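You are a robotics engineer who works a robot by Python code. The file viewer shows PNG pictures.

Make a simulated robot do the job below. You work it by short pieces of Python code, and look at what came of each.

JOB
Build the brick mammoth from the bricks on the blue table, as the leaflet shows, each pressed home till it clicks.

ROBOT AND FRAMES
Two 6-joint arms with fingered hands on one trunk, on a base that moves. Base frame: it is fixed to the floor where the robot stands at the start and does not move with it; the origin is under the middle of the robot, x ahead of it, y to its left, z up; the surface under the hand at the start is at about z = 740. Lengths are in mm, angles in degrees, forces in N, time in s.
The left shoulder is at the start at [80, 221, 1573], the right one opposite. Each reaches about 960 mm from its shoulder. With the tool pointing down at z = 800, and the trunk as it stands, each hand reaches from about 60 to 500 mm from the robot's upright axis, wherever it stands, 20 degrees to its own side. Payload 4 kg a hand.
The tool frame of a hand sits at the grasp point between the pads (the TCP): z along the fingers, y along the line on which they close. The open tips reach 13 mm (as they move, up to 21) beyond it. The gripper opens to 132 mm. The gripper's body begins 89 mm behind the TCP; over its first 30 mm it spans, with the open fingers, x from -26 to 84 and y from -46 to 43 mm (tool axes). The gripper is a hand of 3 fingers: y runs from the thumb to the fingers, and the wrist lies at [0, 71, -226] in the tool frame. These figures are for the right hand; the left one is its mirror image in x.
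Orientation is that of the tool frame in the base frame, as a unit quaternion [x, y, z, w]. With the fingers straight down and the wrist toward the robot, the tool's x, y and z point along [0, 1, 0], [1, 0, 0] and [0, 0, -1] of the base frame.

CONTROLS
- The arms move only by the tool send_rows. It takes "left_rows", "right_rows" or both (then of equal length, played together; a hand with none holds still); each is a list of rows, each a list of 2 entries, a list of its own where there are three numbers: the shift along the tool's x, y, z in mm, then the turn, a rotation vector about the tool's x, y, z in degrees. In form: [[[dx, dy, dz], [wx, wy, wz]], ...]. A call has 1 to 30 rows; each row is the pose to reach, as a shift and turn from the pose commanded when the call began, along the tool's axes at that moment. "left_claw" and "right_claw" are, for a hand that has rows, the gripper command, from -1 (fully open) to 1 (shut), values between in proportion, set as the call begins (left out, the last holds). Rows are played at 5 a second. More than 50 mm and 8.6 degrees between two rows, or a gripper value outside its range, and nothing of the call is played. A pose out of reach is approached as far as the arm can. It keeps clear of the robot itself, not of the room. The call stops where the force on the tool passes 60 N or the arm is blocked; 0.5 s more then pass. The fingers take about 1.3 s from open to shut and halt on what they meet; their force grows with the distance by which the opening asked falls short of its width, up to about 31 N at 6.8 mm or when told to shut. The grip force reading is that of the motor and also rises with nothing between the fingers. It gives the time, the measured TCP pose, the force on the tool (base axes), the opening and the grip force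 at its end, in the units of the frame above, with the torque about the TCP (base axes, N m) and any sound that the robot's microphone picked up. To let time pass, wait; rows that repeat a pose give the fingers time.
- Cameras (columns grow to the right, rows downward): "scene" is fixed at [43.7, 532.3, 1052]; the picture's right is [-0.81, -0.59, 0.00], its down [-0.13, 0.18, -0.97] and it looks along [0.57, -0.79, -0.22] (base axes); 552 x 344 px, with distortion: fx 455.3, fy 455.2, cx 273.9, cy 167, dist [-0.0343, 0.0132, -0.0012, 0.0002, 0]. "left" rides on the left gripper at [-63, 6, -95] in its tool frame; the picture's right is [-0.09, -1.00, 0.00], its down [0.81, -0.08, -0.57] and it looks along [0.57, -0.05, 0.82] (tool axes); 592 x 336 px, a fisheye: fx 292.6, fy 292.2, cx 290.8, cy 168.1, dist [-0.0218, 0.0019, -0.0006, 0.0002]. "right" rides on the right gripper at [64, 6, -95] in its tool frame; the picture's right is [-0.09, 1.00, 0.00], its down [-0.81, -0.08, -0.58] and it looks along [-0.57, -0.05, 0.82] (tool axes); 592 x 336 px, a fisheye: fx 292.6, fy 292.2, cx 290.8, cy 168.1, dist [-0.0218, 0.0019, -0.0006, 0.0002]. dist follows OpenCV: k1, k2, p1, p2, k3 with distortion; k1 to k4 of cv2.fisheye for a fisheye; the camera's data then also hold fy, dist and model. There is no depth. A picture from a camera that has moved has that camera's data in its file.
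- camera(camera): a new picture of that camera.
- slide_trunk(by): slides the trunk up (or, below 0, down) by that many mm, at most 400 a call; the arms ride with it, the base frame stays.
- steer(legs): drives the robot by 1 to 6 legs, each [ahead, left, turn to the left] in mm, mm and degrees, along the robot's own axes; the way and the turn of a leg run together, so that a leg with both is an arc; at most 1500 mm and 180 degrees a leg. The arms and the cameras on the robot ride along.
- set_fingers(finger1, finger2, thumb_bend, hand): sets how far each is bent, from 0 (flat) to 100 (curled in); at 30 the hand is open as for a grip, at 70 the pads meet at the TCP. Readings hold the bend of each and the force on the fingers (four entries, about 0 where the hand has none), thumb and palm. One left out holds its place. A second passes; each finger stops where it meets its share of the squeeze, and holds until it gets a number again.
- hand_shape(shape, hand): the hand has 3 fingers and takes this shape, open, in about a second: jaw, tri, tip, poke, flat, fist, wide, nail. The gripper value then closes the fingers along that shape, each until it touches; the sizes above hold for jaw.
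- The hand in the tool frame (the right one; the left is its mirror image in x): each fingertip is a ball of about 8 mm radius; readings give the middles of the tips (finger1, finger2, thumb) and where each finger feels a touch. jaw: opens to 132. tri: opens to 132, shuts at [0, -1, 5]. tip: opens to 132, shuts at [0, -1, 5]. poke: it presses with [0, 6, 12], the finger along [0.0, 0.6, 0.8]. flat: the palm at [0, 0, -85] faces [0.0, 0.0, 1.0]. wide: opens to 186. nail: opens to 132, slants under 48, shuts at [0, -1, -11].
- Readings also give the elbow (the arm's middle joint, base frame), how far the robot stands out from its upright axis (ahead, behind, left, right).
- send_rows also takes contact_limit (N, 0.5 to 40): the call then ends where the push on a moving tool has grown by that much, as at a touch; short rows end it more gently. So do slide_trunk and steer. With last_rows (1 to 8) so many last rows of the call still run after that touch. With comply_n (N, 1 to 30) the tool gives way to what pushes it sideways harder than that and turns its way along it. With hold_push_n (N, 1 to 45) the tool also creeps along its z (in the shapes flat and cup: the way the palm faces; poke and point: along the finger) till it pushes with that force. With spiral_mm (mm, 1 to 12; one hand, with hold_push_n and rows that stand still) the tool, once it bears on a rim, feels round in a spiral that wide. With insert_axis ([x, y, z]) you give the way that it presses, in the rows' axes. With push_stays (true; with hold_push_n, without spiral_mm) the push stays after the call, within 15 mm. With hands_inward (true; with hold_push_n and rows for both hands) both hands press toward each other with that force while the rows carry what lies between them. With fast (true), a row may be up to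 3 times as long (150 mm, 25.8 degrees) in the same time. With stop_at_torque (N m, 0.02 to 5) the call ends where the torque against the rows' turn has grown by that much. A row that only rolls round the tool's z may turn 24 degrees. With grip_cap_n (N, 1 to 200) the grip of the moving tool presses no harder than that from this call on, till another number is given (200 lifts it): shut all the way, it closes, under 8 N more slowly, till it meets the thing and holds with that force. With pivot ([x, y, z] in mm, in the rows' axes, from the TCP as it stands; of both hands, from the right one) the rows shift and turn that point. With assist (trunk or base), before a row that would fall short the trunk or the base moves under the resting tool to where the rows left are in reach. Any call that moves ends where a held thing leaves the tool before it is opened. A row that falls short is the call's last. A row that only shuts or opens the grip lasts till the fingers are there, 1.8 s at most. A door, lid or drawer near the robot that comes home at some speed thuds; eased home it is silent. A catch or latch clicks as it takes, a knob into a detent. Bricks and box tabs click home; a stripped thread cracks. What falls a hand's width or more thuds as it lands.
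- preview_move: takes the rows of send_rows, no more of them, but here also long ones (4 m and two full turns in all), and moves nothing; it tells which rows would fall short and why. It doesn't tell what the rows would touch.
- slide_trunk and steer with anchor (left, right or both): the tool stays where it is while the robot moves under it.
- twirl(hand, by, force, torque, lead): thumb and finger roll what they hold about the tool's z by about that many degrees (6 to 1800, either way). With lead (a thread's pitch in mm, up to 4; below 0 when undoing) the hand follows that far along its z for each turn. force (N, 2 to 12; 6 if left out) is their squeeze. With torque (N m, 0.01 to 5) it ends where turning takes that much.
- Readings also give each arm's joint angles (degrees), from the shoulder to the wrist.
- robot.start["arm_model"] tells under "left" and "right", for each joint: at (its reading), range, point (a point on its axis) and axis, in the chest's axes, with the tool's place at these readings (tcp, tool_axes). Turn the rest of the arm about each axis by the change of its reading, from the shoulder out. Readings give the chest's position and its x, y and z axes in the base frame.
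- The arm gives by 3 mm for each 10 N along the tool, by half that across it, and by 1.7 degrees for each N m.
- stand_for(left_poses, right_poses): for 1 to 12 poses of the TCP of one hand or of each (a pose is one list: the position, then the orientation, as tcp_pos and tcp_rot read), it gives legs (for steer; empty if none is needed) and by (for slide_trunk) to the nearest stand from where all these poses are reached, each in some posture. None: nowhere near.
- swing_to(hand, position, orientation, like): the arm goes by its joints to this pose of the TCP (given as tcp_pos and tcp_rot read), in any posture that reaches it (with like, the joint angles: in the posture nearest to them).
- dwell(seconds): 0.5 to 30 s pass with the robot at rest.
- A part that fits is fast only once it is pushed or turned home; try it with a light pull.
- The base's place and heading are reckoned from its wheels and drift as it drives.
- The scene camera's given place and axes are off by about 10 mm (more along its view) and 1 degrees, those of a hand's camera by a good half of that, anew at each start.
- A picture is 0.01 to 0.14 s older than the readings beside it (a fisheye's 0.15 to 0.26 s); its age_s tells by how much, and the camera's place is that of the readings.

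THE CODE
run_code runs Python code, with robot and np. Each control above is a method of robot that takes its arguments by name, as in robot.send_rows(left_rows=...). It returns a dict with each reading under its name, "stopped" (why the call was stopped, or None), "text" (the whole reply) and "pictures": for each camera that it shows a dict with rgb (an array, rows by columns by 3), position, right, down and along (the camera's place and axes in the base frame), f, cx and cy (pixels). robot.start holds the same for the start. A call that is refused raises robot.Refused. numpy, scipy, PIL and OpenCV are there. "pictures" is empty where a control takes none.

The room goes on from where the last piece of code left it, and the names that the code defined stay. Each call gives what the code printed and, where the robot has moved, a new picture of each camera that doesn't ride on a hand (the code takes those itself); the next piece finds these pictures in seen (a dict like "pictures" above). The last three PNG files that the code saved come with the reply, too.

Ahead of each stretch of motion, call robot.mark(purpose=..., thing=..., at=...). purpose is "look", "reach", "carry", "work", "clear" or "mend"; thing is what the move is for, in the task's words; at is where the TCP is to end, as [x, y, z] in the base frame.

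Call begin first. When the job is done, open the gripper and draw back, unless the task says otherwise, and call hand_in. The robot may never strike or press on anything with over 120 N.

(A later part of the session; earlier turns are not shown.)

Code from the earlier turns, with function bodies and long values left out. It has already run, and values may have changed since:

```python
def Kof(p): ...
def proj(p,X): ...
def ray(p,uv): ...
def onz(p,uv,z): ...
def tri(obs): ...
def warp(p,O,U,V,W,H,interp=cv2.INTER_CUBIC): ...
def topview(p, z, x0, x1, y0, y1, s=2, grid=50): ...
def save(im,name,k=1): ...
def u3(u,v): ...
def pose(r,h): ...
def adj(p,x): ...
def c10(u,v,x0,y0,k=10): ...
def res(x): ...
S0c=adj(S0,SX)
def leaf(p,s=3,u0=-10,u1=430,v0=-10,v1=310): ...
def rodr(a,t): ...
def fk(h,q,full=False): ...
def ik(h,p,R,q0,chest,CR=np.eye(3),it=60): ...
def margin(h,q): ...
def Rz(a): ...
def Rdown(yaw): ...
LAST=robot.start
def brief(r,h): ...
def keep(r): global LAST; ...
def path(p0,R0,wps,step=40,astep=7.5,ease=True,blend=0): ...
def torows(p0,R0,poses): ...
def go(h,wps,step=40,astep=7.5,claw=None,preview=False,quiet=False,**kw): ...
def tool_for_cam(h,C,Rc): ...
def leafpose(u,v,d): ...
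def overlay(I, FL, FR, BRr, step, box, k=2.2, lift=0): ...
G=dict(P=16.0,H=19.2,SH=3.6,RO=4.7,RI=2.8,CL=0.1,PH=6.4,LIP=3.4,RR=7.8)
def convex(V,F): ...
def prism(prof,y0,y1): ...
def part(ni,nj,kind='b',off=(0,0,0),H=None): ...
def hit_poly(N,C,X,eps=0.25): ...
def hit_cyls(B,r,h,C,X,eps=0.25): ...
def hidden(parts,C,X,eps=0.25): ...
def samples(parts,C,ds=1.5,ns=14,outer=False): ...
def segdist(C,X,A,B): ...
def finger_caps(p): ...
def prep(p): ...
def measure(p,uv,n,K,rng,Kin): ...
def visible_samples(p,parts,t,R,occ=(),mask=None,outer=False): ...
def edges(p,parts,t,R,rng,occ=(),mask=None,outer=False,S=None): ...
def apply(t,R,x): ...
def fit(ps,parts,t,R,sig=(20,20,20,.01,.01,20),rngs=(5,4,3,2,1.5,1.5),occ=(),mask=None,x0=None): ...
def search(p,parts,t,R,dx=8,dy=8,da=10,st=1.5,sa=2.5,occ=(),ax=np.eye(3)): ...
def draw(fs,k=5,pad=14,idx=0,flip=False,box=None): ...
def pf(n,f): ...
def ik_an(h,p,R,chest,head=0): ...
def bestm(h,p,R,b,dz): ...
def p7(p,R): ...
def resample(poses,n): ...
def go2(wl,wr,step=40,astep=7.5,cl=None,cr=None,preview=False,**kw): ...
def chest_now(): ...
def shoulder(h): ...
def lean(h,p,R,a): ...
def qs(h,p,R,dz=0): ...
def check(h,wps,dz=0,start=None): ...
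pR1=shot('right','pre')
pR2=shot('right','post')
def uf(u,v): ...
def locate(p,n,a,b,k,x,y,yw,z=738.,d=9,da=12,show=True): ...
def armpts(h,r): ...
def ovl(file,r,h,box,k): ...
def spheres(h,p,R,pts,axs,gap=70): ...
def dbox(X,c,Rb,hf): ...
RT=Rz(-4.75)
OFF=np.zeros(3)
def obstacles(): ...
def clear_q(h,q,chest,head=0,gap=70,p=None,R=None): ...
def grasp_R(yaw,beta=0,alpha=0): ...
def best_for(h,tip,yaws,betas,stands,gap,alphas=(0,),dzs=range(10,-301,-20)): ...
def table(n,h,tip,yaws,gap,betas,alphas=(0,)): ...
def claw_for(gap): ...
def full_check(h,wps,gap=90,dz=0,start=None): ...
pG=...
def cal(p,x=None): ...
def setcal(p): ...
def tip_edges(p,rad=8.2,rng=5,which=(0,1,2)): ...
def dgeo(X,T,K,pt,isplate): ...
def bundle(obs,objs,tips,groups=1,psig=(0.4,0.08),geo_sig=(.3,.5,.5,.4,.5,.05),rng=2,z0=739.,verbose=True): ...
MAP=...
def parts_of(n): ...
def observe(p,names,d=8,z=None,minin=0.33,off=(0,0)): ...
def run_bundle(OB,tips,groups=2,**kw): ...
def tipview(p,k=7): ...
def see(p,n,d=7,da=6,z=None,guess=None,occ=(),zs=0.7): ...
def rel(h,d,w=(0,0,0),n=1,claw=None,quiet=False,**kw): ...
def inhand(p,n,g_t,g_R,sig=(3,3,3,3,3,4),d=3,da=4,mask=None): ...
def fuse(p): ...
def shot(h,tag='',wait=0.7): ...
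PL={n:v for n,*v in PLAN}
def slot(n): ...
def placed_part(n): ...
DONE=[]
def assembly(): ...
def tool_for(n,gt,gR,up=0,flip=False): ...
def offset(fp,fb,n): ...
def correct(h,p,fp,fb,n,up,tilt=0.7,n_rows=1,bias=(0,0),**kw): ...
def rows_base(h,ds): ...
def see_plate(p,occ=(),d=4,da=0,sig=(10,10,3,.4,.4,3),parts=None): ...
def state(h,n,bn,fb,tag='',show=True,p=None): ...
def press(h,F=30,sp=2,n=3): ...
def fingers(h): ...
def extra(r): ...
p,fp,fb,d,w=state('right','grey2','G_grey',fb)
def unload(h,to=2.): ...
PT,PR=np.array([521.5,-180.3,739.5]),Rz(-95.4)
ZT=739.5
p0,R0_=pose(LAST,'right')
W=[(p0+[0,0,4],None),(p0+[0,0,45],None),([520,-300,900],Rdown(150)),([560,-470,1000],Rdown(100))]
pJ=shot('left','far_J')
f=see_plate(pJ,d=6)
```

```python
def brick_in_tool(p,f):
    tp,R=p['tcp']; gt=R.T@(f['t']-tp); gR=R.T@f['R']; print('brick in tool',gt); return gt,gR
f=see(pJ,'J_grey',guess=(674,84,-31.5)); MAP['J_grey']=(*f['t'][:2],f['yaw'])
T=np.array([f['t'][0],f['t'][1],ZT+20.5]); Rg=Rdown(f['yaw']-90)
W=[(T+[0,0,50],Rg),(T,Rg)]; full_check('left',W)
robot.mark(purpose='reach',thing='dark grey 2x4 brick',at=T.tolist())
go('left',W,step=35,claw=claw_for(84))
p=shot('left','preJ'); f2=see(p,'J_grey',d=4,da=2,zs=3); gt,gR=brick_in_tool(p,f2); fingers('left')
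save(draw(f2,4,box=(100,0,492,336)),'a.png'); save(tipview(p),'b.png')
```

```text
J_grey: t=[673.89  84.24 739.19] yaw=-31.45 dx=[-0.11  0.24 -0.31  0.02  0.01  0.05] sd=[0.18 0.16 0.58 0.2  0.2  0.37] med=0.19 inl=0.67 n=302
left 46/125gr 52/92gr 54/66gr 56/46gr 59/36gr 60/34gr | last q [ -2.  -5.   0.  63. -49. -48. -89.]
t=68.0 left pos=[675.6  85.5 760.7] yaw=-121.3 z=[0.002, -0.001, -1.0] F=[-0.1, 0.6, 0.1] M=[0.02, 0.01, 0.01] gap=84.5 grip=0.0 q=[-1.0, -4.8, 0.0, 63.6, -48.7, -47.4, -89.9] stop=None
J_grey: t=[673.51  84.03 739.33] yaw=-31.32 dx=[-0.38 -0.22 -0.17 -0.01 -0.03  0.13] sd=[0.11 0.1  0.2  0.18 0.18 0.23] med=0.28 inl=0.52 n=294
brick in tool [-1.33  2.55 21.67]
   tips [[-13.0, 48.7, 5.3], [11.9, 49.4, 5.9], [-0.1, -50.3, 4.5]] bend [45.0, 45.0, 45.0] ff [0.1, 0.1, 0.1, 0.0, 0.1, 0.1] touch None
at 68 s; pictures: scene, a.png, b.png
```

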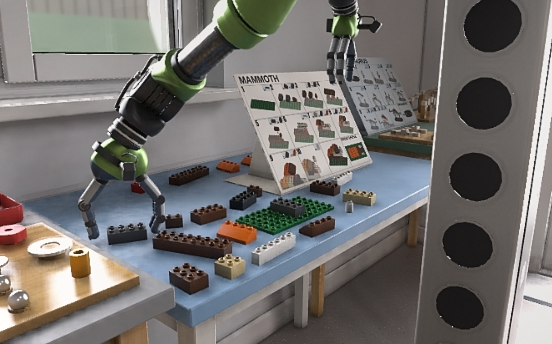

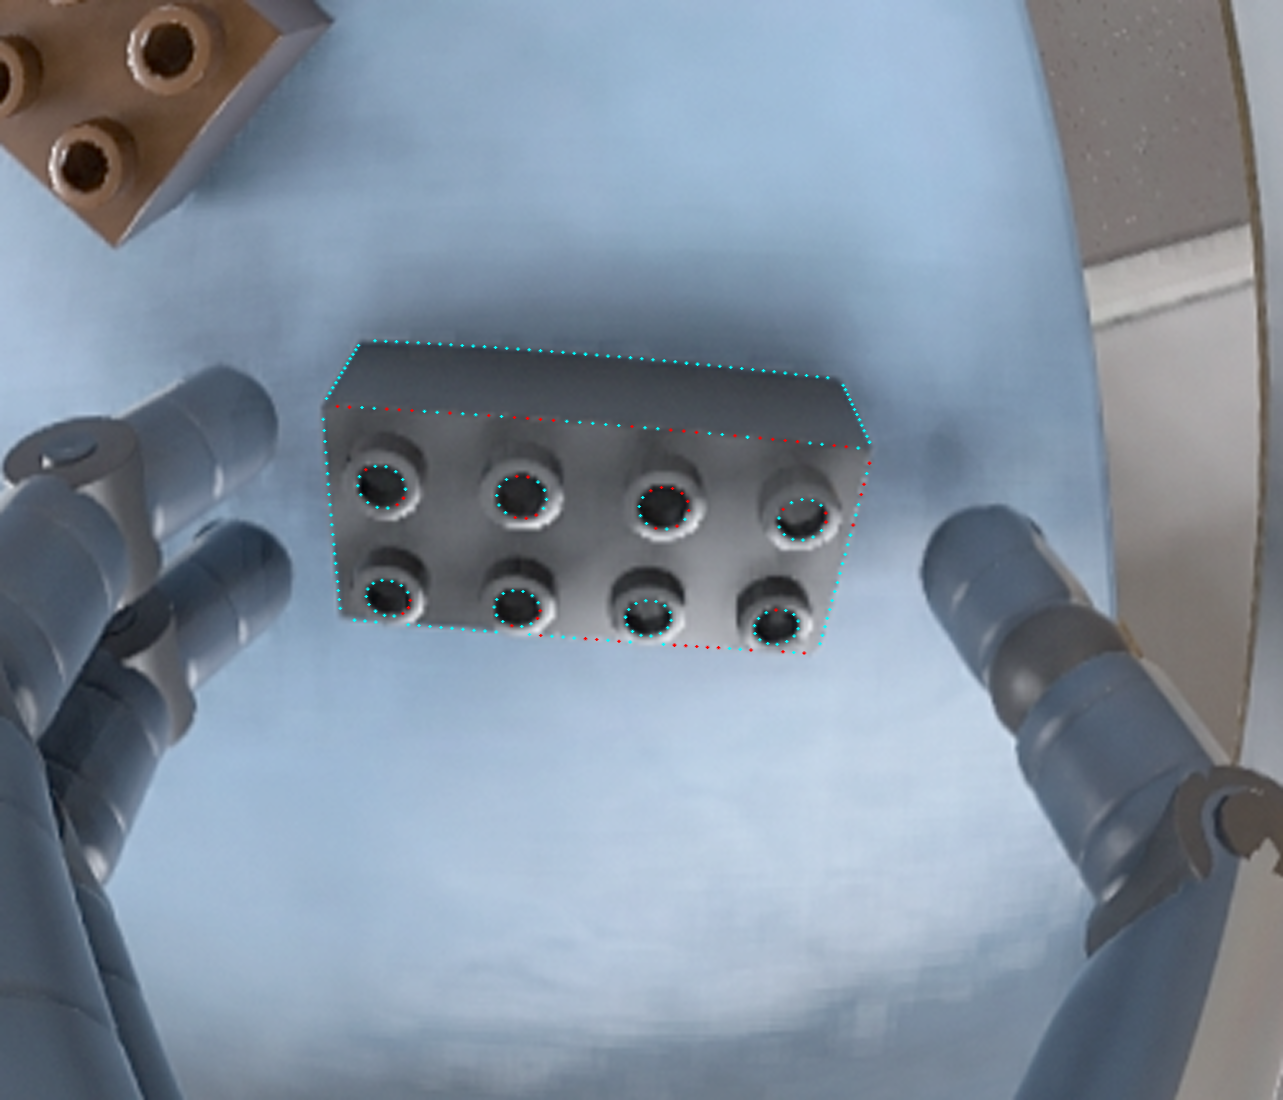

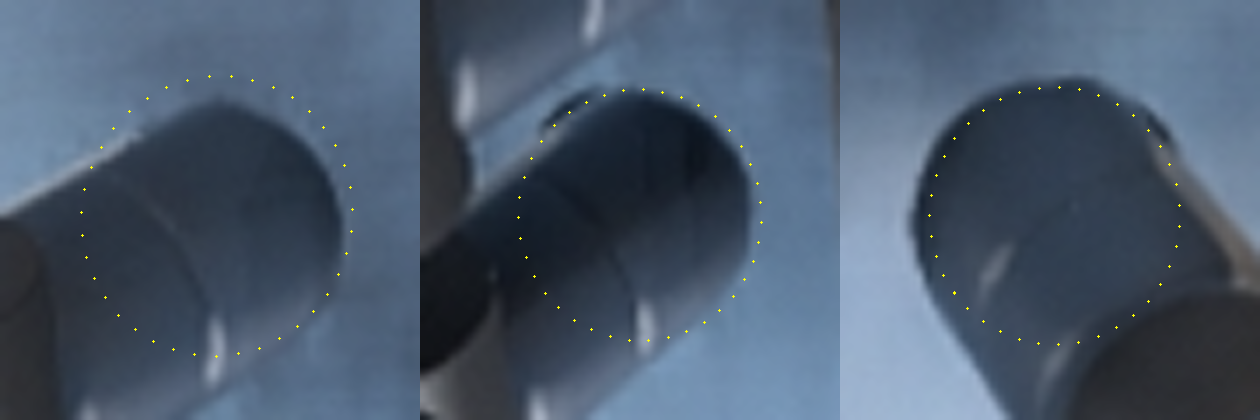

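```python
def grab(h,bn,p,f,want=(0,0,20.2),tol=(1.2,3.,0.7),claw=1,**kw):
    gt,gR=brick_in_tool(p,f); e=gt-np.array(want,float); R=p['tcp'][1]
    if (np.abs(e)>tol).any(): rel(h,R@e)
    r=rel(h,[0,0,0],claw=claw,**kw); extra(r); fingers(h)
    p=shot(h,'grip_'+bn); return inhand(p,bn,np.array(want,float),gR,d=2.3,da=3)
def yaw_of(R): return np.degrees(np.arctan2(R[1,1],R[0,1]))
def target(n,fb,up,yaw=None):
    c=[tool_for(n,fb['gt'],fb['gR'],up,fl) for fl in ((False,True) if PL[n][6]=='b' or PL[n][6]=='r' else (False,))]
    if yaw is not None: c.sort(key=lambda t:abs((yaw_of(t[1])-yaw+180)%360-180))
    print('target',c[0][0],round(yaw_of(c[0][1]),1)); return c[0]
fb=grab('left','J_grey',p,f2)
T,R=target('grey1',fb,9,175); p0,R0_=pose(LAST,'left')
W=[(p0+[0,0,38],None),(T+[20,30,38],Rdown(-178)),(T+[0,0,14],R),(T,R)]
full_check('left',W); r=go('left',W,preview=True)
if 'every row' in r['text'] and abs(fb['gt'][2]-20)<1.6:
    robot.mark(purpose='carry',thing='dark grey 2x4 brick',at=(T-[0,0,9]).tolist())
    go('left',W)
    p,fp,fb,d,w=state('left','grey1','J_grey',fb)
```

```text
brick in tool [-1.33  2.55 21.67]
t=68.7 left pos=[674.1  83.9 759.9] yaw=-121.3 z=[0.002, -0.001, -1.0] F=[0.0, -0.2, 0.8] M=[0.0, -0.01, -0.01] gap=84.5 grip=0.2 q=[-1.4, -5.1, 0.0, 63.6, -49.0, -47.4, -89.3] stop=None
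t=70.3 left pos=[673.9  83.8 759.8] yaw=-121.4 z=[0.002, -0.001, -1.0] F=[-0.1, -0.1, -0.1] M=[0.0, -0.01, 0.01] gap=57.8 grip=30.6 q=[-1.4, -5.1, 0.0, 63.5, -49.0, -47.4, -89.3] stop=None
   tips [[-11.8, 39.0, 5.3], [11.7, 39.4, 5.3], [-0.3, -35.2, 3.2]] bend [51.0, 51.0, 53.0] ff [14.8, 14.8, 0.0, 0.0, 29.6, 0.0] touch [[-11.7, 33.9, 4.7], [11.8, 34.2, 4.8], [0.0, -30.1, 3.1]]
in hand J_grey: t=[ 0.34  1.86 18.95] tilt=[-0.73 -0.29] yaw=-31.42 sd=[0.19 0.14 0.26 0.49 0.47 0.34] med=0.29 inl=0.50 n=250
target [ 529.6  -116.54  773.83] 174.7
left 59/37gr 56/53gr 53/77gr 50/102gr 47/128gr 45/155gr 44/182gr 42/201gr 41/202le 41/183le 43/153le 45/148le | last q [ -54.  -21.    0.   80.  -47.  -41. -100.]
12 every row is in reach
left fingertips at the last pose, as now bent (base frame): [[491.0, -103.0, 769.0], [489.0, -127.0, 769.0], [564.0, -121.0, 770.0]]
t=73.4 left pos=[ 529.4 -117.8  773.8] yaw=174.7 z=[-0.014, 0.012, -1.0] F=[0.4, 0.6, -0.2] M=[0.01, -0.03, 0.02] gap=57.4 grip=30.6 q=[-54.9, -20.9, 0.0, 80.0, -46.7, -41.7, -99.7] stop=None
in hand J_grey: t=[ 0.37  2.13 18.41] tilt=[-0.19  0.1 ] yaw=-95.31 sd=[0.18 0.21 0.26 0.42 0.55 0.39] med=0.26 inl=0.46 n=250
plate: t=[ 519.67 -180.47  738.54] yaw=-95.49 dx=[-0.23 -0.97 -0.96 -0.17  0.18 -0.09] sd=[0.05 0.08 0.1  0.08 0.12 0.05] med=0.23 inl=0.58 n=1119
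offset i,j,up [ 0.95  1.34 11.43] turn [0.36 0.11 0.18]
at 73 s; pictures: scene, a.png
```

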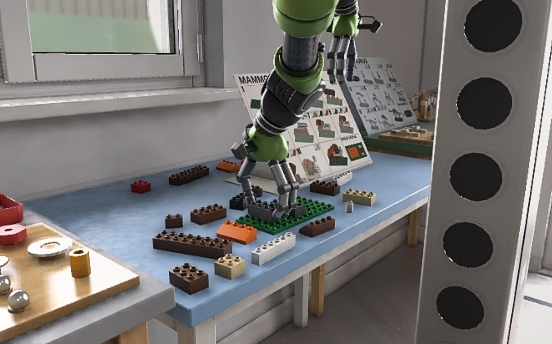

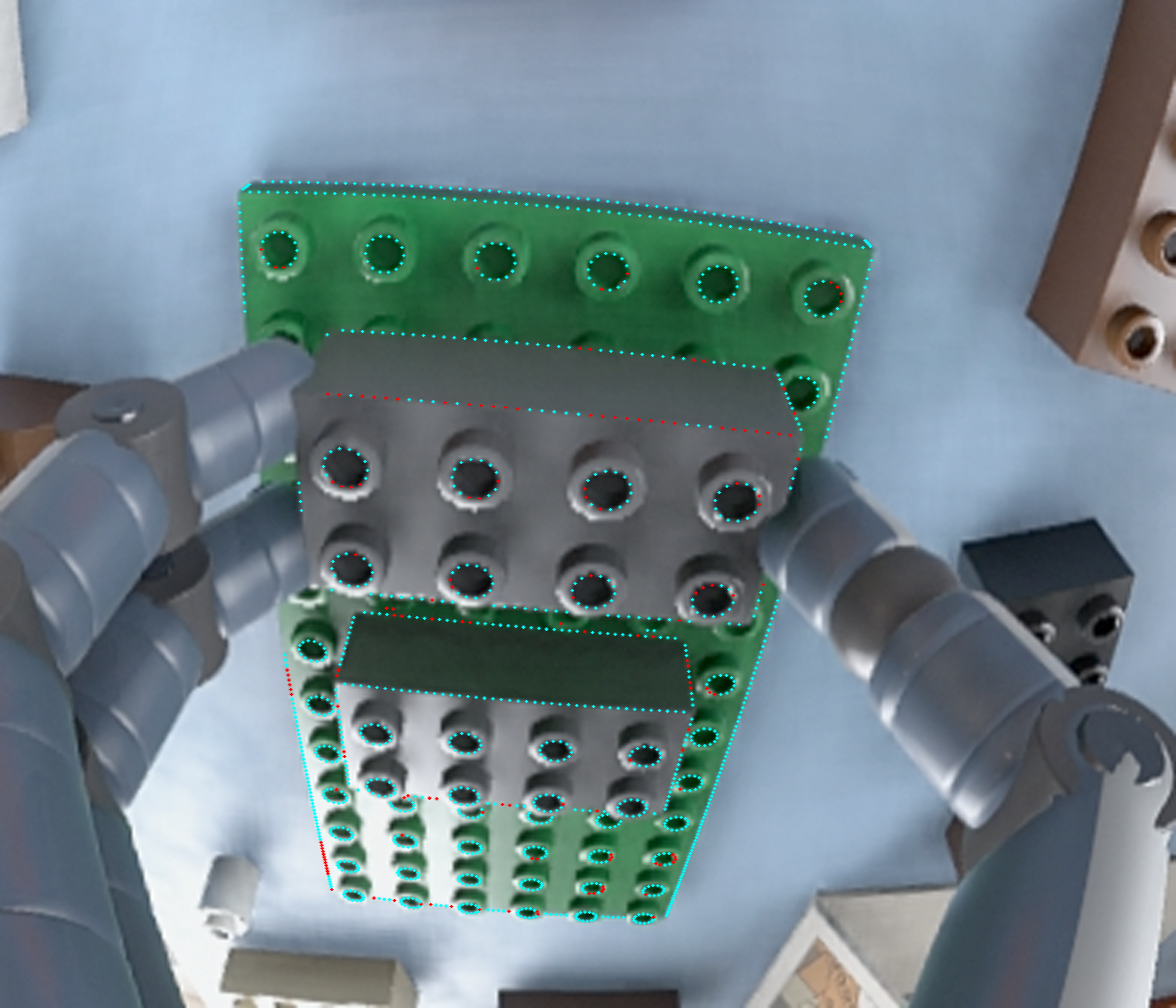

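```python
correct('left',p,fp,fb,'grey1',5.4,n_rows=2)
p,fp,fb,d,w=state('left','grey1','J_grey',fb,show=False)
```

```text
offset i,j,up [ 0.95  1.34 11.43] turn [0.36 0.11 0.18]
t=74.1 left pos=[ 528.4 -116.2  768.7] yaw=174.7 z=[-0.015, 0.011, -1.0] F=[1.2, 0.8, 1.4] M=[0.01, 0.0, -0.02] gap=57.4 grip=31.4 q=[-55.2, -20.5, 0.0, 78.5, -47.6, -41.1, -98.3] stop=None
in hand J_grey: t=[ 0.42  2.13 18.44] tilt=[-0.17  0.22] yaw=-95.36 sd=[0.18 0.22 0.26 0.41 0.54 0.38] med=0.30 inl=0.46 n=250
plate: t=[ 520.66 -180.07  737.89] yaw=-95.47 dx=[-0.04 -2.17 -1.61 -0.08  0.07 -0.07] sd=[0.05 0.08 0.09 0.07 0.12 0.05] med=0.24 inl=0.55 n=1160
offset i,j,up [ 0.95 -0.55  6.28] turn [ 0.25 -0.12  0.11]
at 74 s; pictures: scene
```

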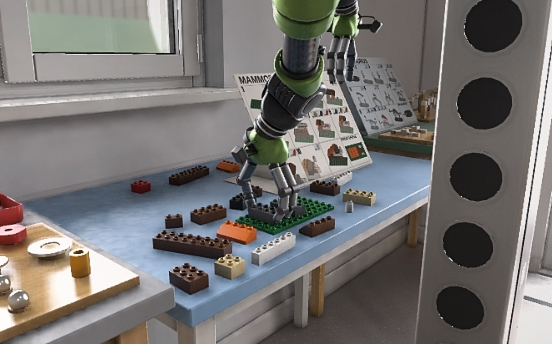

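```python
def touch(h,fp,d,gain=0.85,lim=4,deep=3.0):
    lat=-gain*fp['R']@[d[0],d[1],0]; z0=max(d[2]-5.2,0)
    zs=[z0*0.5,z0]+list(z0+np.arange(1.2,deep+3.1,1.3))
    r=keep(robot.send_rows(**{h+'_rows':rows_base(h,[lat+[0,0,-z] for z in zs])},contact_limit=lim)); brief(r,h); return r
robot.mark(purpose='work',thing='dark grey 2x4 brick',at=(T-[0,0,9]).tolist())
touch('left',fp,d)
p,fp,fb,d,w=state('left','grey1','J_grey',fb,show=False)
if np.hypot(*d[:2])<0.75:
    r=press('left',32,0,n=7)
    p,fp,fb,d,w=state('left','grey1','J_grey',fb)
```

```text
t=75.2 left pos=[ 528.4 -115.7  768.6] yaw=174.7 z=[-0.015, 0.011, -1.0] F=[0.2, -1.2, 0.9] M=[-0.04, 0.02, 0.02] gap=57.4 grip=31.0 q=[-55.0, -20.6, 0.0, 78.5, -47.6, -41.0, -98.4] stop=stopped in row 3 (left hand): the force on the tool changed by as much as was asked; the commanded pose now lies on the row's line, as far along as the tool got
in hand J_grey: t=[ 0.41  2.13 18.17] tilt=[-0.31  0.31] yaw=-95.16 sd=[0.18 0.23 0.26 0.41 0.55 0.39] med=0.26 inl=0.46 n=250
plate: t=[ 521.31 -180.26  740.13] yaw=-95.43 dx=[-0.19  0.84  0.63 -0.06  0.12 -0.03] sd=[0.05 0.08 0.09 0.07 0.12 0.05] med=0.22 inl=0.56 n=1178
offset i,j,up [ 0.73 -1.09  4.46] turn [ 0.45 -0.21  0.27]
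at 75 s; pictures: scene
```

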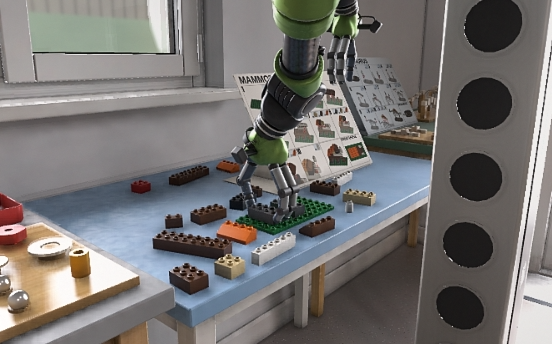

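```python
def wiggle(h,fp,d,F=5,rad=1.0,n=6):
    L=-np.array(d[:2]); a0=np.arctan2(L[1],L[0]); pts=[L*0.6,L+rad*np.array([np.cos(a0),np.sin(a0)])]
    pts+=[L+rad*np.array([np.cos(a0+a),np.sin(a0+a)]) for a in np.linspace(0,2*np.pi,n+1)[1:-1]] if n else []
    pts+=[L,L]
    p,R=pose(LAST,h)
    r=keep(robot.send_rows(**{h+'_rows':rows_base(h,[fp['R']@[a,b,0] for a,b in pts])},hold_push_n=F,insert_axis=(R.T@[0,0,-1.]).tolist())); brief(r,h); extra(r); return r
wiggle('left',fp,d,n=0)
p,fp,fb,d,w=state('left','grey1','J_grey',fb,show=False)
if np.hypot(*d[:2])<0.5:
    r=press('left',32,0,n=7)
    p,fp,fb,d,w=state('left','grey1','J_grey',fb)
```

```text
t=76.3 left pos=[ 528.9 -115.5  768.4] yaw=174.8 z=[-0.015, 0.011, -1.0] F=[-0.4, 0.6, 5.4] M=[0.01, 0.01, 0.0] gap=57.4 grip=31.1 q=[-54.4, -20.6, 0.0, 78.4, -47.5, -40.5, -98.9] stop=None
in hand J_grey: t=[ 0.57  2.3  18.04] tilt=[-0.18  0.65] yaw=-95.12 sd=[0.17 0.23 0.26 0.42 0.54 0.39] med=0.30 inl=0.49 n=250
plate: t=[ 521.38 -180.28  739.65] yaw=-95.45 dx=[-0.12  0.02  0.15 -0.01  0.12 -0.05] sd=[0.05 0.08 0.09 0.07 0.12 0.05] med=0.25 inl=0.56 n=1175
offset i,j,up [-0.48 -0.9   4.34] turn [ 0.36 -0.6   0.32]
at 76 s; pictures: scene
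```

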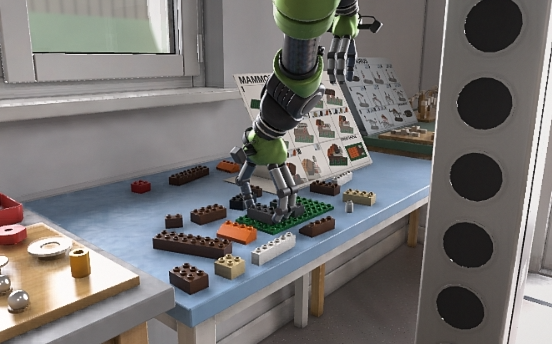

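```python
wiggle('left',fp,d,F=5,rad=1.4,n=6)
p,fp,fb,d,w=state('left','grey1','J_grey',fb,show=False)
if np.hypot(*d[:2])<0.55:
    r=press('left',32,0,n=7)
    p,fp,fb,d,w=state('left','grey1','J_grey',fb)
```

```text
t=78.2 left pos=[ 529.7 -115.5  765.9] yaw=174.7 z=[-0.018, 0.008, -1.0] F=[-1.2, 0.8, 4.3] M=[0.01, -0.04, 0.02] gap=57.4 grip=31.0 q=[-53.9, -20.4, 0.0, 78.2, -47.1, -40.1, -99.5] stop=None
in hand J_grey: t=[ 0.32  2.17 18.06] tilt=[0.07 0.23] yaw=-95.43 sd=[0.18 0.23 0.26 0.41 0.54 0.39] med=0.28 inl=0.48 n=250
plate: t=[ 520.88 -179.76  739.33] yaw=-95.50 dx=[ 0.18 -0.26 -0.17 -0.3   0.31 -0.1 ] sd=[0.05 0.08 0.09 0.07 0.12 0.05] med=0.24 inl=0.55 n=1177
offset i,j,up [0.12 0.06 3.51] turn [0.23 0.1  0.07]
t=79.8 left pos=[ 530.1 -117.6  764.6] yaw=174.8 z=[-0.014, 0.006, -1.0] F=[-1.3, 5.1, 32.0] M=[0.06, 0.15, 0.04] gap=58.1 grip=30.9 q=[-53.6, -19.8, 0.0, 77.0, -47.8, -39.4, -98.8] stop=None
   tips [[-11.6, 40.5, 5.2], [12.4, 39.6, 5.2], [0.0, -33.8, 2.9]] bend [51.0, 51.0, 53.0] ff [20.0, 22.8, 0.0, 0.0, 39.2, 0.0] touch [[-11.2, 35.8, 5.9], [11.8, 36.1, 6.8], [-0.8, -30.5, 5.0]]
in hand J_grey: t=[ 0.08  3.23 16.99] tilt=[-0.25 -0.56] yaw=-95.38 sd=[0.16 0.21 0.23 0.4  0.51 0.38] med=0.26 inl=0.47 n=252
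plate: t=[ 521.16 -180.74  740.08] yaw=-95.45 dx=[-0.34  0.36  0.58 -0.01  0.06 -0.05] sd=[0.05 0.08 0.08 0.07 0.11 0.05] med=0.24 inl=0.57 n=1159
offset i,j,up [0.17 0.04 1.14] turn [0.25 0.59 0.07]
at 80 s; pictures: scene, a.png
```

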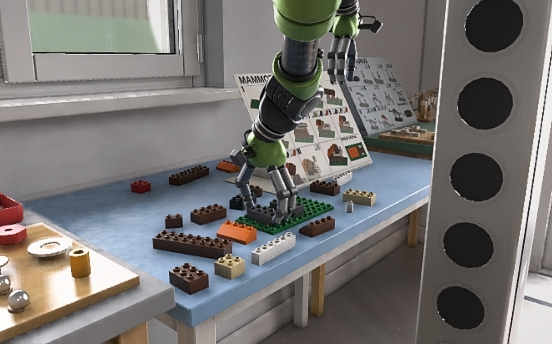

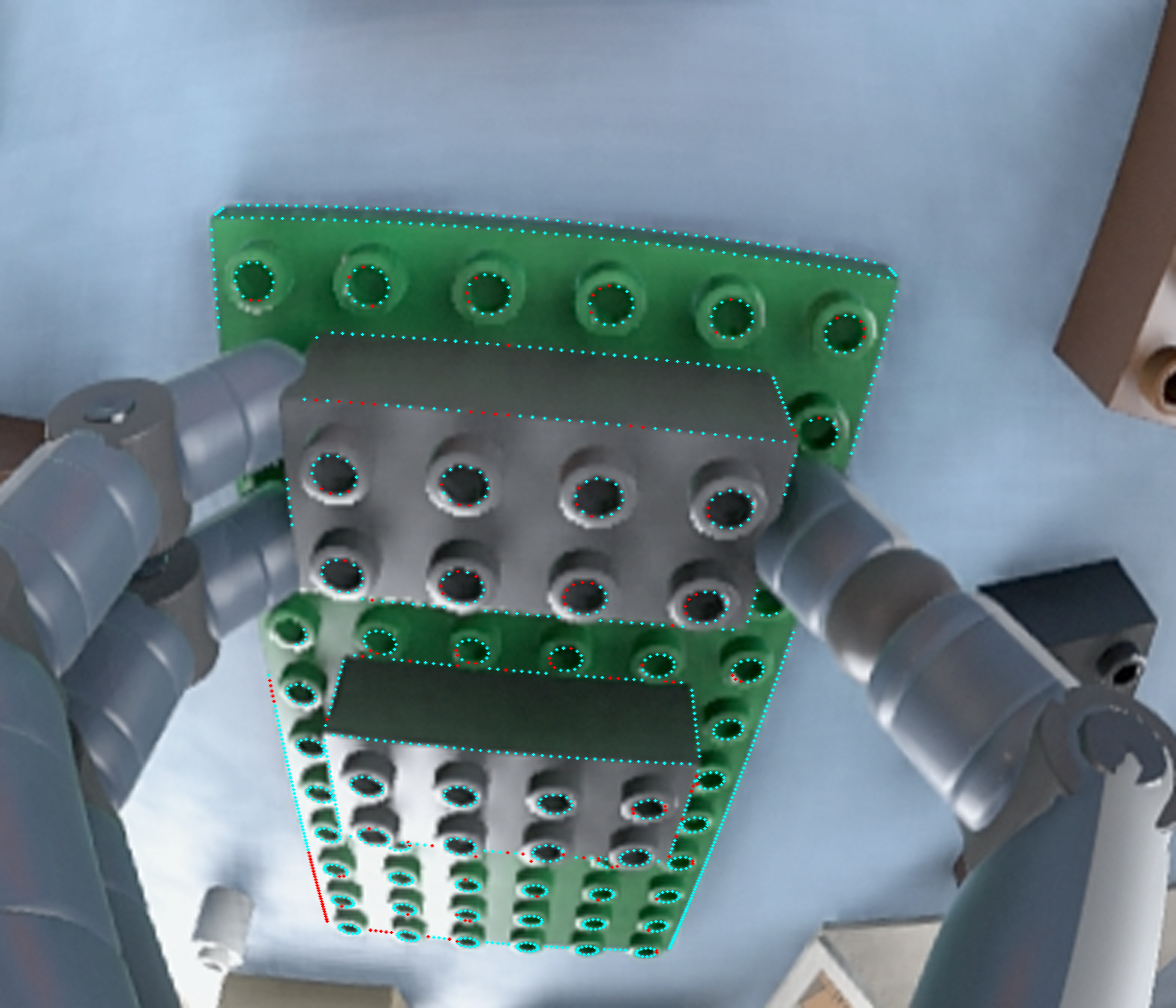

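```python
def regrip(h,width,dz):
    unload(h,0.5); rel(h,[0,0,0],claw=claw_for(width+5),quiet=True); rel(h,[0,0,dz],quiet=True); rel(h,[0,0,0],claw=1); fingers(h)
robot.mark(purpose='mend',thing='dark grey 2x4 brick',at=(T-[0,0,6]).tolist())
regrip('left',64,3.5)
robot.mark(purpose='work',thing='dark grey 2x4 brick',at=(T-[0,0,8]).tolist())
r=press('left',32,0,n=6)
fb['gt']=fb['gt']+[0,-1,1.5]
p,fp,fb,d,w=state('left','grey1','J_grey',fb)
```

```text
t=81.5 left pos=[ 531.6 -116.9  765.3] yaw=174.8 z=[-0.017, 0.006, -1.0] F=[0.5, -0.4, -0.9] M=[0.03, 0.0, -0.03] gap=58.0 grip=30.8 q=[-53.7, -20.0, 0.0, 77.5, -47.6, -39.7, -99.1] stop=None
t=84.3 left pos=[ 530.7 -116.2  768.2] yaw=174.8 z=[-0.017, 0.006, -1.0] F=[0.2, 0.1, 0.1] M=[0.0, 0.04, -0.01] gap=58.1 grip=31.1 q=[-53.8, -20.4, 0.0, 78.5, -47.0, -40.1, -99.7] stop=None
   tips [[-12.4, 38.2, 5.2], [11.8, 38.0, 5.2], [0.8, -35.7, 2.2]] bend [52.0, 52.0, 52.0] ff [14.8, 14.8, 0.0, 0.1, 29.7, 0.0] touch [[-10.5, 32.8, 4.6], [12.4, 33.1, 4.8], [0.5, -30.3, 3.7]]
t=85.7 left pos=[ 532.  -116.9  764.3] yaw=174.7 z=[-0.022, 0.004, -1.0] F=[-0.6, 8.1, 32.0] M=[0.0, 0.32, 0.01] gap=58.1 grip=31.6 q=[-53.2, -19.8, 0.0, 77.2, -47.1, -39.3, -99.9] stop=None
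   > heard: click
   tips [[-12.4, 38.2, 5.2], [11.8, 37.6, 4.3], [0.8, -35.7, 2.2]] bend [52.0, 52.0, 52.0] ff [18.0, 18.2, 0.0, 0.0, 34.4, 0.1] touch [[-10.9, 33.6, 3.8], [12.2, 33.6, 3.8], [-0.4, -29.7, 3.7]]
in hand J_grey: t=[ 0.49  1.47 18.91] tilt=[0.1 0.7] yaw=-95.66 sd=[0.18 0.22 0.25 0.4  0.55 0.38] med=0.26 inl=0.51 n=249
plate: t=[ 523.06 -180.89  739.24] yaw=-95.74 dx=[-0.04 -0.59 -0.26 -0.15  0.12 -0.34] sd=[0.05 0.08 0.08 0.07 0.11 0.05] med=0.21 inl=0.56 n=1163
offset i,j,up [0.16 0.08 0.24] turn [ 0.07 -0.55  0.08]
at 86 s; pictures: scene, a.png
```

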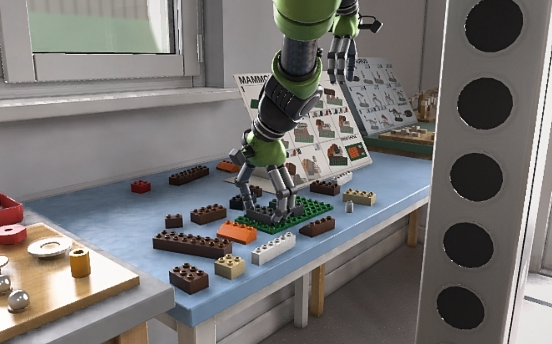

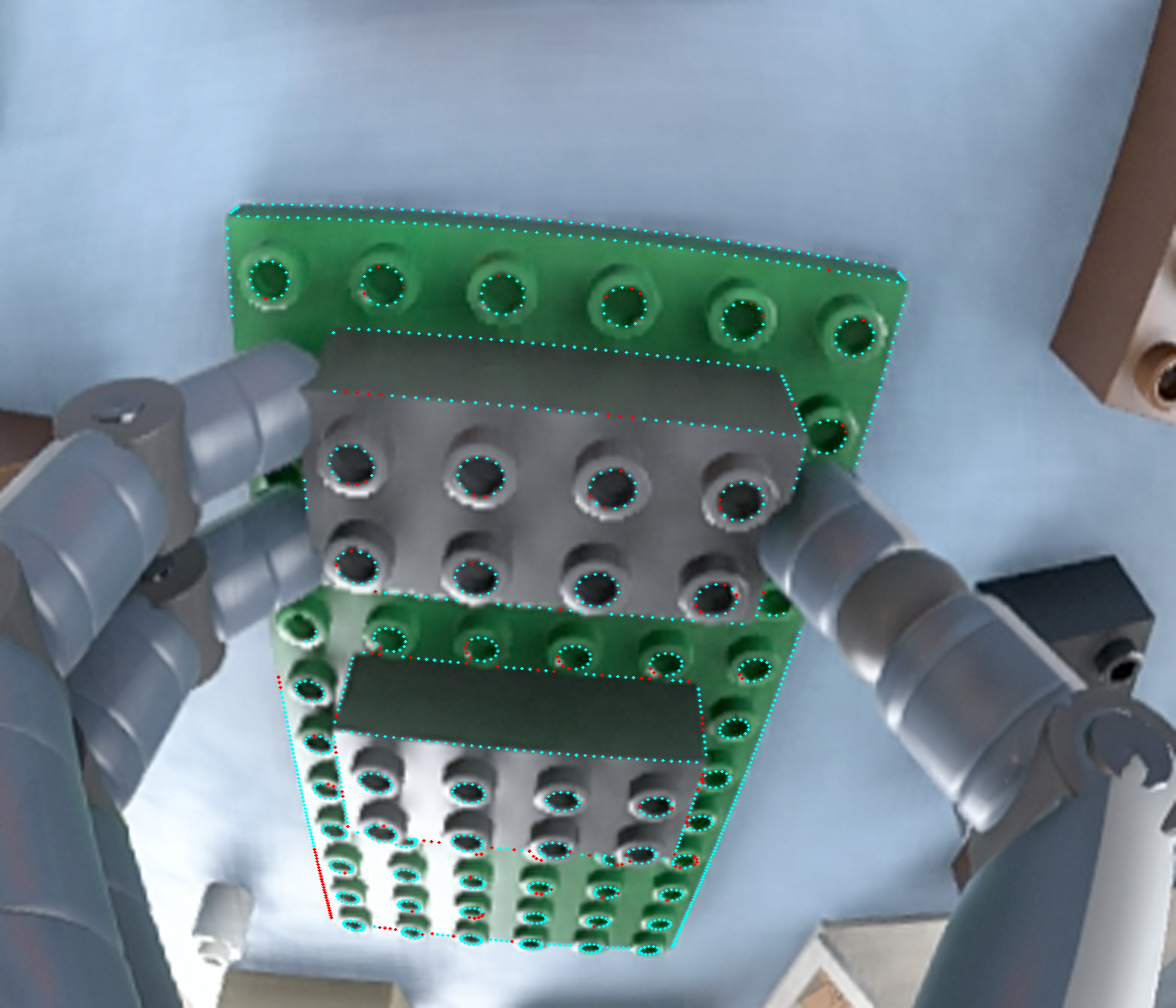

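```python
def update_plate(fp):
    global PT,PR
    PT=np.array([fp['t'][0],fp['t'][1],ZT]); PR=Rz(fp['yaw'])
DONE.append('grey1'); update_plate(fp)
robot.mark(purpose='clear',thing='dark grey 2x4 brick',at=[570,10,940])
unload('left'); rel('left',[0,0,0],claw=claw_for(78),quiet=True)
p0,R0_=pose(LAST,'left')
W=[(p0+[0,0,40],None),([570,10,940],Rdown(-125))]; full_check('left',W); go('left',W)
robot.mark(purpose='reach',thing='brown 2x2 slope brick',at=[812,-625,757])
r=keep(robot.hand_shape(shape='tip',hand='right')); brief(r,'right'); fingers('right')
p=shot('right','tipshape'); save(p['rgb'],'a.png',2)
# prop behind the leaflet
for uv in [(745,522),(772,420),(676,541)]:
    v=ray(S0c,u3(*uv)); 
    for y in (-375,):
        print(uv,S0c['position']+v*(y-S0c['position'][1])/v[1])
```

```text
t=86.5 left pos=[ 531.2 -116.9  766. ] yaw=174.7 z=[-0.022, 0.007, -1.0] F=[2.1, 0.0, 5.5] M=[0.02, 0.2, -0.02] gap=58.1 grip=30.5 q=[-53.6, -20.3, 0.0, 78.0, -46.9, -39.8, -99.8] stop=None
left 44/149le 42/161le 40/182le 39/204le 38/221le 37/224gr 36/213gr 36/204gr 35/197gr 33/194gr 32/194gr | last q [-25. -29.   0. 115. -40. -80. -95.]
t=90.9 left pos=[566.8  10.7 939.7] yaw=-125.2 z=[-0.001, -0.002, -1.0] F=[-0.7, 0.1, -0.7] M=[-0.03, 0.0, 0.0] gap=76.7 grip=0.0 q=[-24.9, -30.2, 0.0, 115.7, -39.9, -79.6, -95.2] stop=None
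t=91.8 right pos=[ 556.9 -468.5 1000.3] yaw=99.8 z=[0.008, -0.003, -1.0] F=[-0.4, 0.2, -0.9] M=[0.04, -0.02, 0.01] gap=130.1 grip=0.1 q=[-3.8, -31.3, 0.0, 126.3, -40.0, -89.9, -97.2] stop=None
   tips [[11.9, 72.2, 5.2], [-12.3, 73.1, 5.4], [-0.5, -74.0, 3.7]] bend [31.0, 31.0, 31.0] ff [0.1, 0.0, 0.0, 0.0, 0.0, 0.1] touch None
(745, 522) [ 776.59 -375.    744.08]
(772, 420) [ 746.16 -375.    838.66]
(676, 541) [ 858.28 -375.    713.11]
at 92 s; pictures: scene, a.png
```

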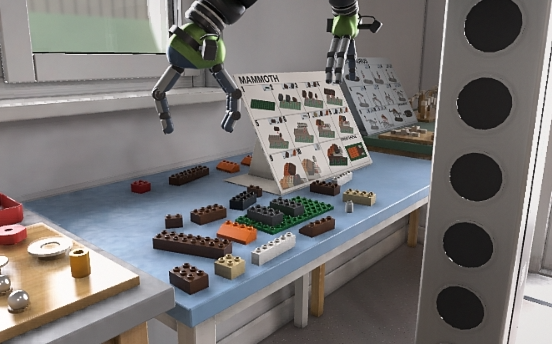

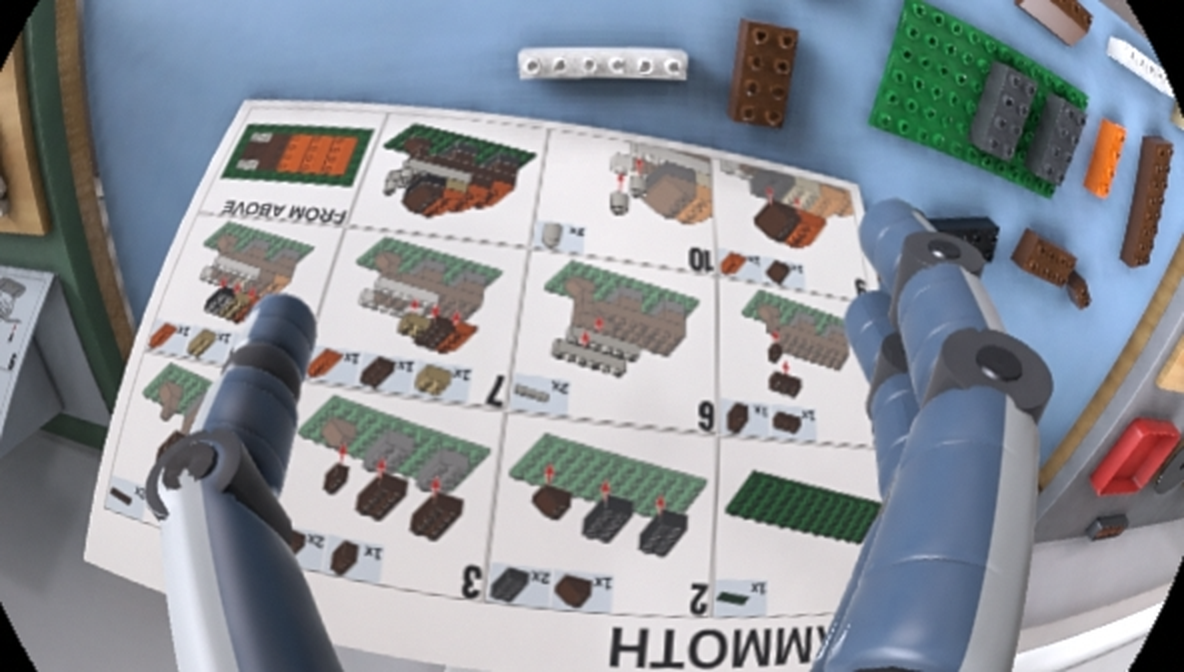

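```python
def dprop(X):
    top=np.array([735,-499.,1004])+OFF; L=(X-top)@RT; a,b,z=L[:,0],L[:,1],X[:,2]
    return np.max([(a-34+0.32*(z-744))/1.05,np.abs(b)-135,(-a+0.577*(z-1004))/1.155],0)
def obstacles2():
    o=obstacles(); o.pop('prop'); o['foot']=(np.array([735,-499.,741])+OFF+RT@[-57,0,0],RT,np.array([97,211,2.5])); return o
OBS=obstacles2()
def clear_q(h,q,chest,head=0,gap=70,p=None,R=None,all_=False):
    a,Ra,pts,axs=fk(h,q,True); CR=Rz(head); pts=pts@CR.T+chest; axs=axs@CR.T
    X,r=spheres(h,CR@a+chest,CR@Ra,pts,axs,gap)
    d={k:(dbox(X,*v)-r) for k,v in OBS.items()}; d['prop']=dprop(X)-r
    if all_: return {k:(int(v.min()),int(v.argmin())) for k,v in d.items() if v.min()<60}
    k=min(d,key=lambda k:d[k].min()); return d[k].min(),k
f=see(pR2 if 0 else setcal(pR2),'sl22',d=4,zs=.3); 
for n in ['M_or','N_or','O_br24','P_rd','K_br28','sl22']:
    f=see(pR2,n,d=4,zs=.3); MAP[n]=(*f['t'][:2],f['yaw'])
print(onz(pR2,[uf(137,893),uf(1580,865)],1004),onz(pR2,[uf(908,485),uf(500,500)],950))
print(tri([(pR2,uf(137,893)),(setcal(pR1),np.array([591,335])-np.array([481,152])/2)]))
stands=[(320,-194,0),(350,-194,0),(380,-194,0),(350,-260,0),(380,-260,0)]
table('sl22','right',(806,-626,755),(78.6,),48,(0,5,10,15,20))
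table('sl22','right',(806,-626,755),(-101.4,),48,(-20,-15,-10,-5,0))
```

```text
sl22: t=[ 812.24 -626.89  739.51] yaw=-12.27 dx=[ 0.64  0.41  0.01 -0.   -0.   -2.87] sd=[0.35 0.36 0.3  0.2  0.2  1.94] med=0.25 inl=0.41 n=200
M_or: t=[ 857.6  -384.61  739.51] yaw=-99.43 dx=[ 0.5   0.83  0.01  0.02 -0.02  0.18] sd=[0.36 0.27 0.3  0.2  0.2  0.8 ] med=0.32 inl=0.44 n=316
N_or: t=[ 841.24 -473.54  739.51] yaw=-99.70 dx=[ 0.67  0.59  0.01  0.   -0.02  0.1 ] sd=[0.37 0.23 0.3  0.2  0.2  0.64] med=0.36 inl=0.46 n=316
O_br24: t=[ 863.49 -564.77  739.49] yaw=43.42 dx=[-0.01  0.53 -0.01  0.01 -0.01 -0.28] sd=[0.34 0.28 0.3  0.2  0.2  0.68] med=0.31 inl=0.33 n=334
P_rd: t=[ 874.64 -631.27  739.5 ] yaw=-0.00 dx=[-0.96  0.23 -0.   -0.01  0.   -0.  ] sd=[0.52 0.42 0.3  0.2  0.2  0.01] med=0.13 inl=0.64 n=84
K_br28: t=[ 871.82 -256.33  739.52] yaw=-80.92 dx=[ 0.22 -0.81  0.02 -0.01  0.02  0.08] sd=[0.21 0.34 0.3  0.19 0.2  0.28] med=0.22 inl=0.50 n=572
sl22: t=[ 812.24 -626.89  739.51] yaw=-12.27 dx=[ 0.64  0.41  0.01 -0.   -0.   -2.87] sd=[0.35 0.36 0.3  0.2  0.2  1.94] med=0.25 inl=0.41 n=200
[[ 753.02 -288.53 1004.  ]
 [ 716.43 -709.79 1004.  ]] [[ 926.76 -545.11  950.  ]
 [ 941.35 -377.84  950.  ]]
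(array([ 752.32, -291.01, 1005.27]), [np.float64(0.8290175877988072), np.float64(0.5794169590828807)])
== sl22 right
  (320, -194, 0) 0:(0, 'le', 78.6, 0, -30) | 5:(2, 'pr', 78.6, 0, -50) | 10:(4, 'pr', 78.6, 0, -70) | 15:(5, 'pr', 78.6, 0, -90) | 20:(-10, 'si', 78.6, 0, -110)
  (350, -194, 0) 0:(0, 'pr', 78.6, 0, -10) | 5:(4, 'pr', 78.6, 0, -50) | 10:(3, 'pr', 78.6, 0, -50) | 15:(4, 'pr', 78.6, 0, -70) | 20:(-11, 'si', 78.6, 0, -90)
  (380, -194, 0) 0:(0, 'pr', 78.6, 0, 10) | 5:(6, 'pr', 78.6, 0, -10) | 10:(5, 'pr', 78.6, 0, -30) | 15:(6, 'pr', 78.6, 0, -50) | 20:(-12, 'si', 78.6, 0, -70)
  (350, -260, 0) 0:(0, 'pr', 78.6, 0, 10) | 5:(9, 'pr', 78.6, 0, -10) | 10:(8, 'pr', 78.6, 0, -30) | 15:(10, 'pr', 78.6, 0, -50) | 20:(-8, 'si', 78.6, 0, -70)
  (380, -260, 0) 0:(0, 'pr', 78.6, 0, 10) | 5:(12, 'pr', 78.6, 0, 10) | 10:(14, 'pr', 78.6, 0, -10) | 15:(12, 'si', 78.6, 0, -30) | 20:(-8, 'si', 78.6, 0, -50)
== sl22 right
  (320, -194, 0) -20:(6, 'pr', -101.4, 0, -150) | -15:(-3, 'pr', -101.4, 0, -130) | -10:(-8, 'pr', -101.4, 0, -110) | -5:(-5, 'le', -101.4, 0, -90) | 0:(-15, 'le', -101.4, 0, -70)
  (350, -194, 0) -20:(3, 'le', -101.4, 0, -130) | -15:(-1, 'pr', -101.4, 0, -110) | -10:(-4, 'pr', -101.4, 0, -90) | -5:(-2, 'le', -101.4, 0, -70) | 0:(-12, 'le', -101.4, 0, -50)
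  (380, -194, 0) -20:(0, 'pr', -101.4, 0, -110) | -15:(1, 'pr', -101.4, 0, -90) | -10:(1, 'pr', -101.4, 0, -70) | -5:(0, 'pr', -101.4, 0, -50) | 0:(-8, 'le', -101.4, 0, -30)
  (350, -260, 0) -20:(10, 'pr', -101.4, 0, -90) | -15:(7, 'pr', -101.4, 0, -70) | -10:(4, 'pr', -101.4, 0, -50) | -5:(4, 'le', -101.4, 0, -30) | 0:(-5, 'le', -101.4, 0, -10)
  (380, -260, 0) -20:(8, 'pr', -101.4, 0, -70) | -15:(8, 'pr', -101.4, 0, -50) | -10:(7, 'pr', -101.4, 0, -30) | -5:(4, 'pr', -101.4, 0, -10) | 0:(0, 'le', -101.4, 0, 10)
at 92 s; pictures: none, as the robot has not moved
```

```python
def dprop(X):
    top=np.array([735,-499.,1004])+OFF; L=(X-top)@RT; Q=np.c_[L[:,0],X[:,2]]; V=np.array([[35,742.],[-31,950.],[-150,742.]]); d=np.full(len(X),1e9)
    for k in range(3):
        A,B=V[k],V[(k+1)%3]; t=np.clip((Q-A)@(B-A)/((B-A)@(B-A)),0,1); d=np.minimum(d,np.linalg.norm(Q-A-t[:,None]*(B-A),axis=1))
    ins=(Q[:,0]-35+0.317*(Q[:,1]-742)<0)&(-Q[:,0]+0.577*(Q[:,1]-1004)<0)
    return np.hypot(np.where(ins,0,d),np.maximum(np.abs(L[:,1])-135,0))
for uv in [(441,60),(425,260),(536,100)]:
    v=ray(S0c,uv); print(uv,[(S0c['position']+v*(y-S0c['position'][1])/v[1]).round().tolist() for y in (-60,-80,-100)])
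print('column corner seen by hand',[onz(setcal(pG),u3(1520,97),z).round().tolist() for z in (250,300)],[onz(pG,u3(1776,205),z).round().tolist() for z in (450,550,650)])
stands=[(320,-194,0),(350,-194,0),(380,-194,0),(350,-260,0),(380,-260,0),(380,-330,0)]
table('sl22','right',(806,-626,755),(78.6,),48,(0,5,10,15))
table('sl22','right',(806,-626,755),(-101.4,),48,(-20,-15,-10,-5,0))
```

```text
(441, 60) [[213.0, -60.0, 1045.0], [219.0, -80.0, 1045.0], [224.0, -100.0, 1045.0]]
(425, 260) [[210.0, -60.0, 776.0], [215.0, -80.0, 767.0], [221.0, -100.0, 757.0]]
(536, 100) [[103.0, -60.0, 1003.0], [105.0, -80.0, 1001.0], [107.0, -100.0, 999.0]]
column corner seen by hand [[161.0, 40.0, 250.0], [180.0, 2.0, 300.0]] [[66.0, 198.0, 450.0], [141.0, 58.0, 550.0], [215.0, -82.0, 650.0]]
== sl22 right
  (320, -194, 0) 0:(0, 'pr', 78.6, 0, -30) | 5:(11, 'le', 78.6, 0, -50) | 10:(21, 'le', 78.6, 0, -70) | 15:(9, 'si', 78.6, 0, -90)
  (350, -194, 0) 0:(0, 'pr', 78.6, 0, -10) | 5:(11, 'pr', 78.6, 0, -30) | 10:(23, 'pr', 78.6, 0, -50) | 15:(8, 'si', 78.6, 0, -70)
  (380, -194, 0) 0:(0, 'pr', 78.6, 0, 10) | 5:(11, 'pr', 78.6, 0, -10) | 10:(23, 'pr', 78.6, 0, -30) | 15:(8, 'si', 78.6, 0, -50)
  (350, -260, 0) 0:(0, 'pr', 78.6, 0, 10) | 5:(11, 'pr', 78.6, 0, -10) | 10:(23, 'pr', 78.6, 0, -30) | 15:(11, 'si', 78.6, 0, -50)
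  (380, -260, 0) 0:(0, 'pr', 78.6, 0, 10) | 5:(11, 'pr', 78.6, 0, 10) | 10:(23, 'pr', 78.6, 0, -10) | 15:(12, 'si', 78.6, 0, -30)
  (380, -330, 0) 0:(-1, 'le', 78.6, 0, 10) | 5:(11, 'pr', 78.6, 0, 10) | 10:(23, 'pr', 78.6, 0, -10) | 15:(14, 'si', 78.6, 0, -30)
== sl22 right
  (320, -194, 0) -20:(9, 'le', -101.4, 0, -150) | -15:(4, 'le', -101.4, 0, -130) | -10:(6, 'le', -101.4, 0, -110) | -5:(-5, 'le', -101.4, 0, -90) | 0:(-15, 'le', -101.4, 0, -70)
  (350, -194, 0) -20:(3, 'le', -101.4, 0, -130) | -15:(4, 'le', -101.4, 0, -110) | -10:(8, 'le', -101.4, 0, -90) | -5:(-2, 'le', -101.4, 0, -70) | 0:(-12, 'le', -101.4, 0, -50)
  (380, -194, 0) -20:(5, 'le', -101.4, 0, -110) | -15:(8, 'le', -101.4, 0, -90) | -10:(13, 'le', -101.4, 0, -70) | -5:(1, 'le', -101.4, 0, -50) | 0:(-8, 'le', -101.4, 0, -30)
  (350, -260, 0) -20:(18, 'le', -101.4, 0, -90) | -15:(20, 'le', -101.4, 0, -70) | -10:(16, 'le', -101.4, 0, -50) | -5:(4, 'le', -101.4, 0, -30) | 0:(-5, 'le', -101.4, 0, -10)
  (380, -260, 0) -20:(20, 'le', -101.4, 0, -70) | -15:(22, 'fo', -101.4, 0, -50) | -10:(19, 'le', -101.4, 0, -30) | -5:(8, 'le', -101.4, 0, -10) | 0:(0, 'le', -101.4, 0, 10)
  (380, -330, 0) -20:(20, 'le', -101.4, 0, -50) | -15:(21, 'fo', -101.4, 0, -30) | -10:(18, 'le', -101.4, 0, -10) | -5:(8, 'le', -101.4, 0, 10) | 0:(-9, 'le', -101.4, 0, 10)
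at 92 s; pictures: none, as the robot has not moved
```

```python
robot.mark(purpose='reach',thing='brown 2x2 slope brick',at=[806,-626,759])
r=keep(robot.steer(legs=[[74,0,0]])); brief(r,'right'); print(r['robot x, y, heading']); GRP=2
pr=shot('right','st2'); pl_=shot('left','st2')
for n in ['H_wh','I_br24']:
    x,y,yw=MAP[n]; see(pr,n,guess=(x,y-2,yw),zs=.3)
for n in ['L_br12','A_br24']:
    x,y,yw=MAP[n]; see(pl_,n,guess=(x,y-2,yw),zs=.3)
f=see_plate(pr,d=6); f=see_plate(pl_,d=6)
Rg=grasp_R(78,10)
W=[([690,-540,1065],Rdown(90)),([770,-605,1065],grasp_R(82,3)),([822,-627,1040],grasp_R(78,8))]
full_check('right',W,gap=50)
full_check('right',[([818,-627,830],Rg),([806,-626,760],Rg)],gap=50,dz=-50,start=(np.array([822,-627,990.]),grasp_R(78,8)))
save(pr['rgb'],'a.png',2)
```

```text
t=93.8 right pos=[ 630.3 -468.5 1001.4] yaw=99.8 z=[0.008, -0.003, -1.0] F=[0.0, 0.4, -0.1] M=[-0.02, -0.03, 0.0] gap=130.5 grip=0.0 q=[-3.8, -31.3, 0.0, 126.3, -40.0, -89.9, -97.2] stop=None
[356.0, -192.5, 0.5]
Traceback (most recent call last):
  File "code60", line 6, in <module>
    x,y,yw=MAP[n]; see(pr,n,guess=(x,y-2,yw),zs=.3)
                   ~~~^^^^^^^^^^^^^^^^^^^^^^^^^^^^^
  File "code32", line 10, in see
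    t,R=search(p,pt,np.array([x,y,z or ZT]),Rz(yw),d,d,0 if rd else da,1,2,occ=occ)
        ~~~~~~^^^^^^^^^^^^^^^^^^^^^^^^^^^^^^^^^^^^^^^^^^^^^^^^^^^^^^^^^^^^^^^^^^^^^
cv2.error: OpenCV(4.12.0) /io/opencv/modules/imgproc/src/imgwarp.cpp:1703: error: (-215:Assertion failed) !_map1.empty() in function 'remap'
at 94 s; pictures: scene
```

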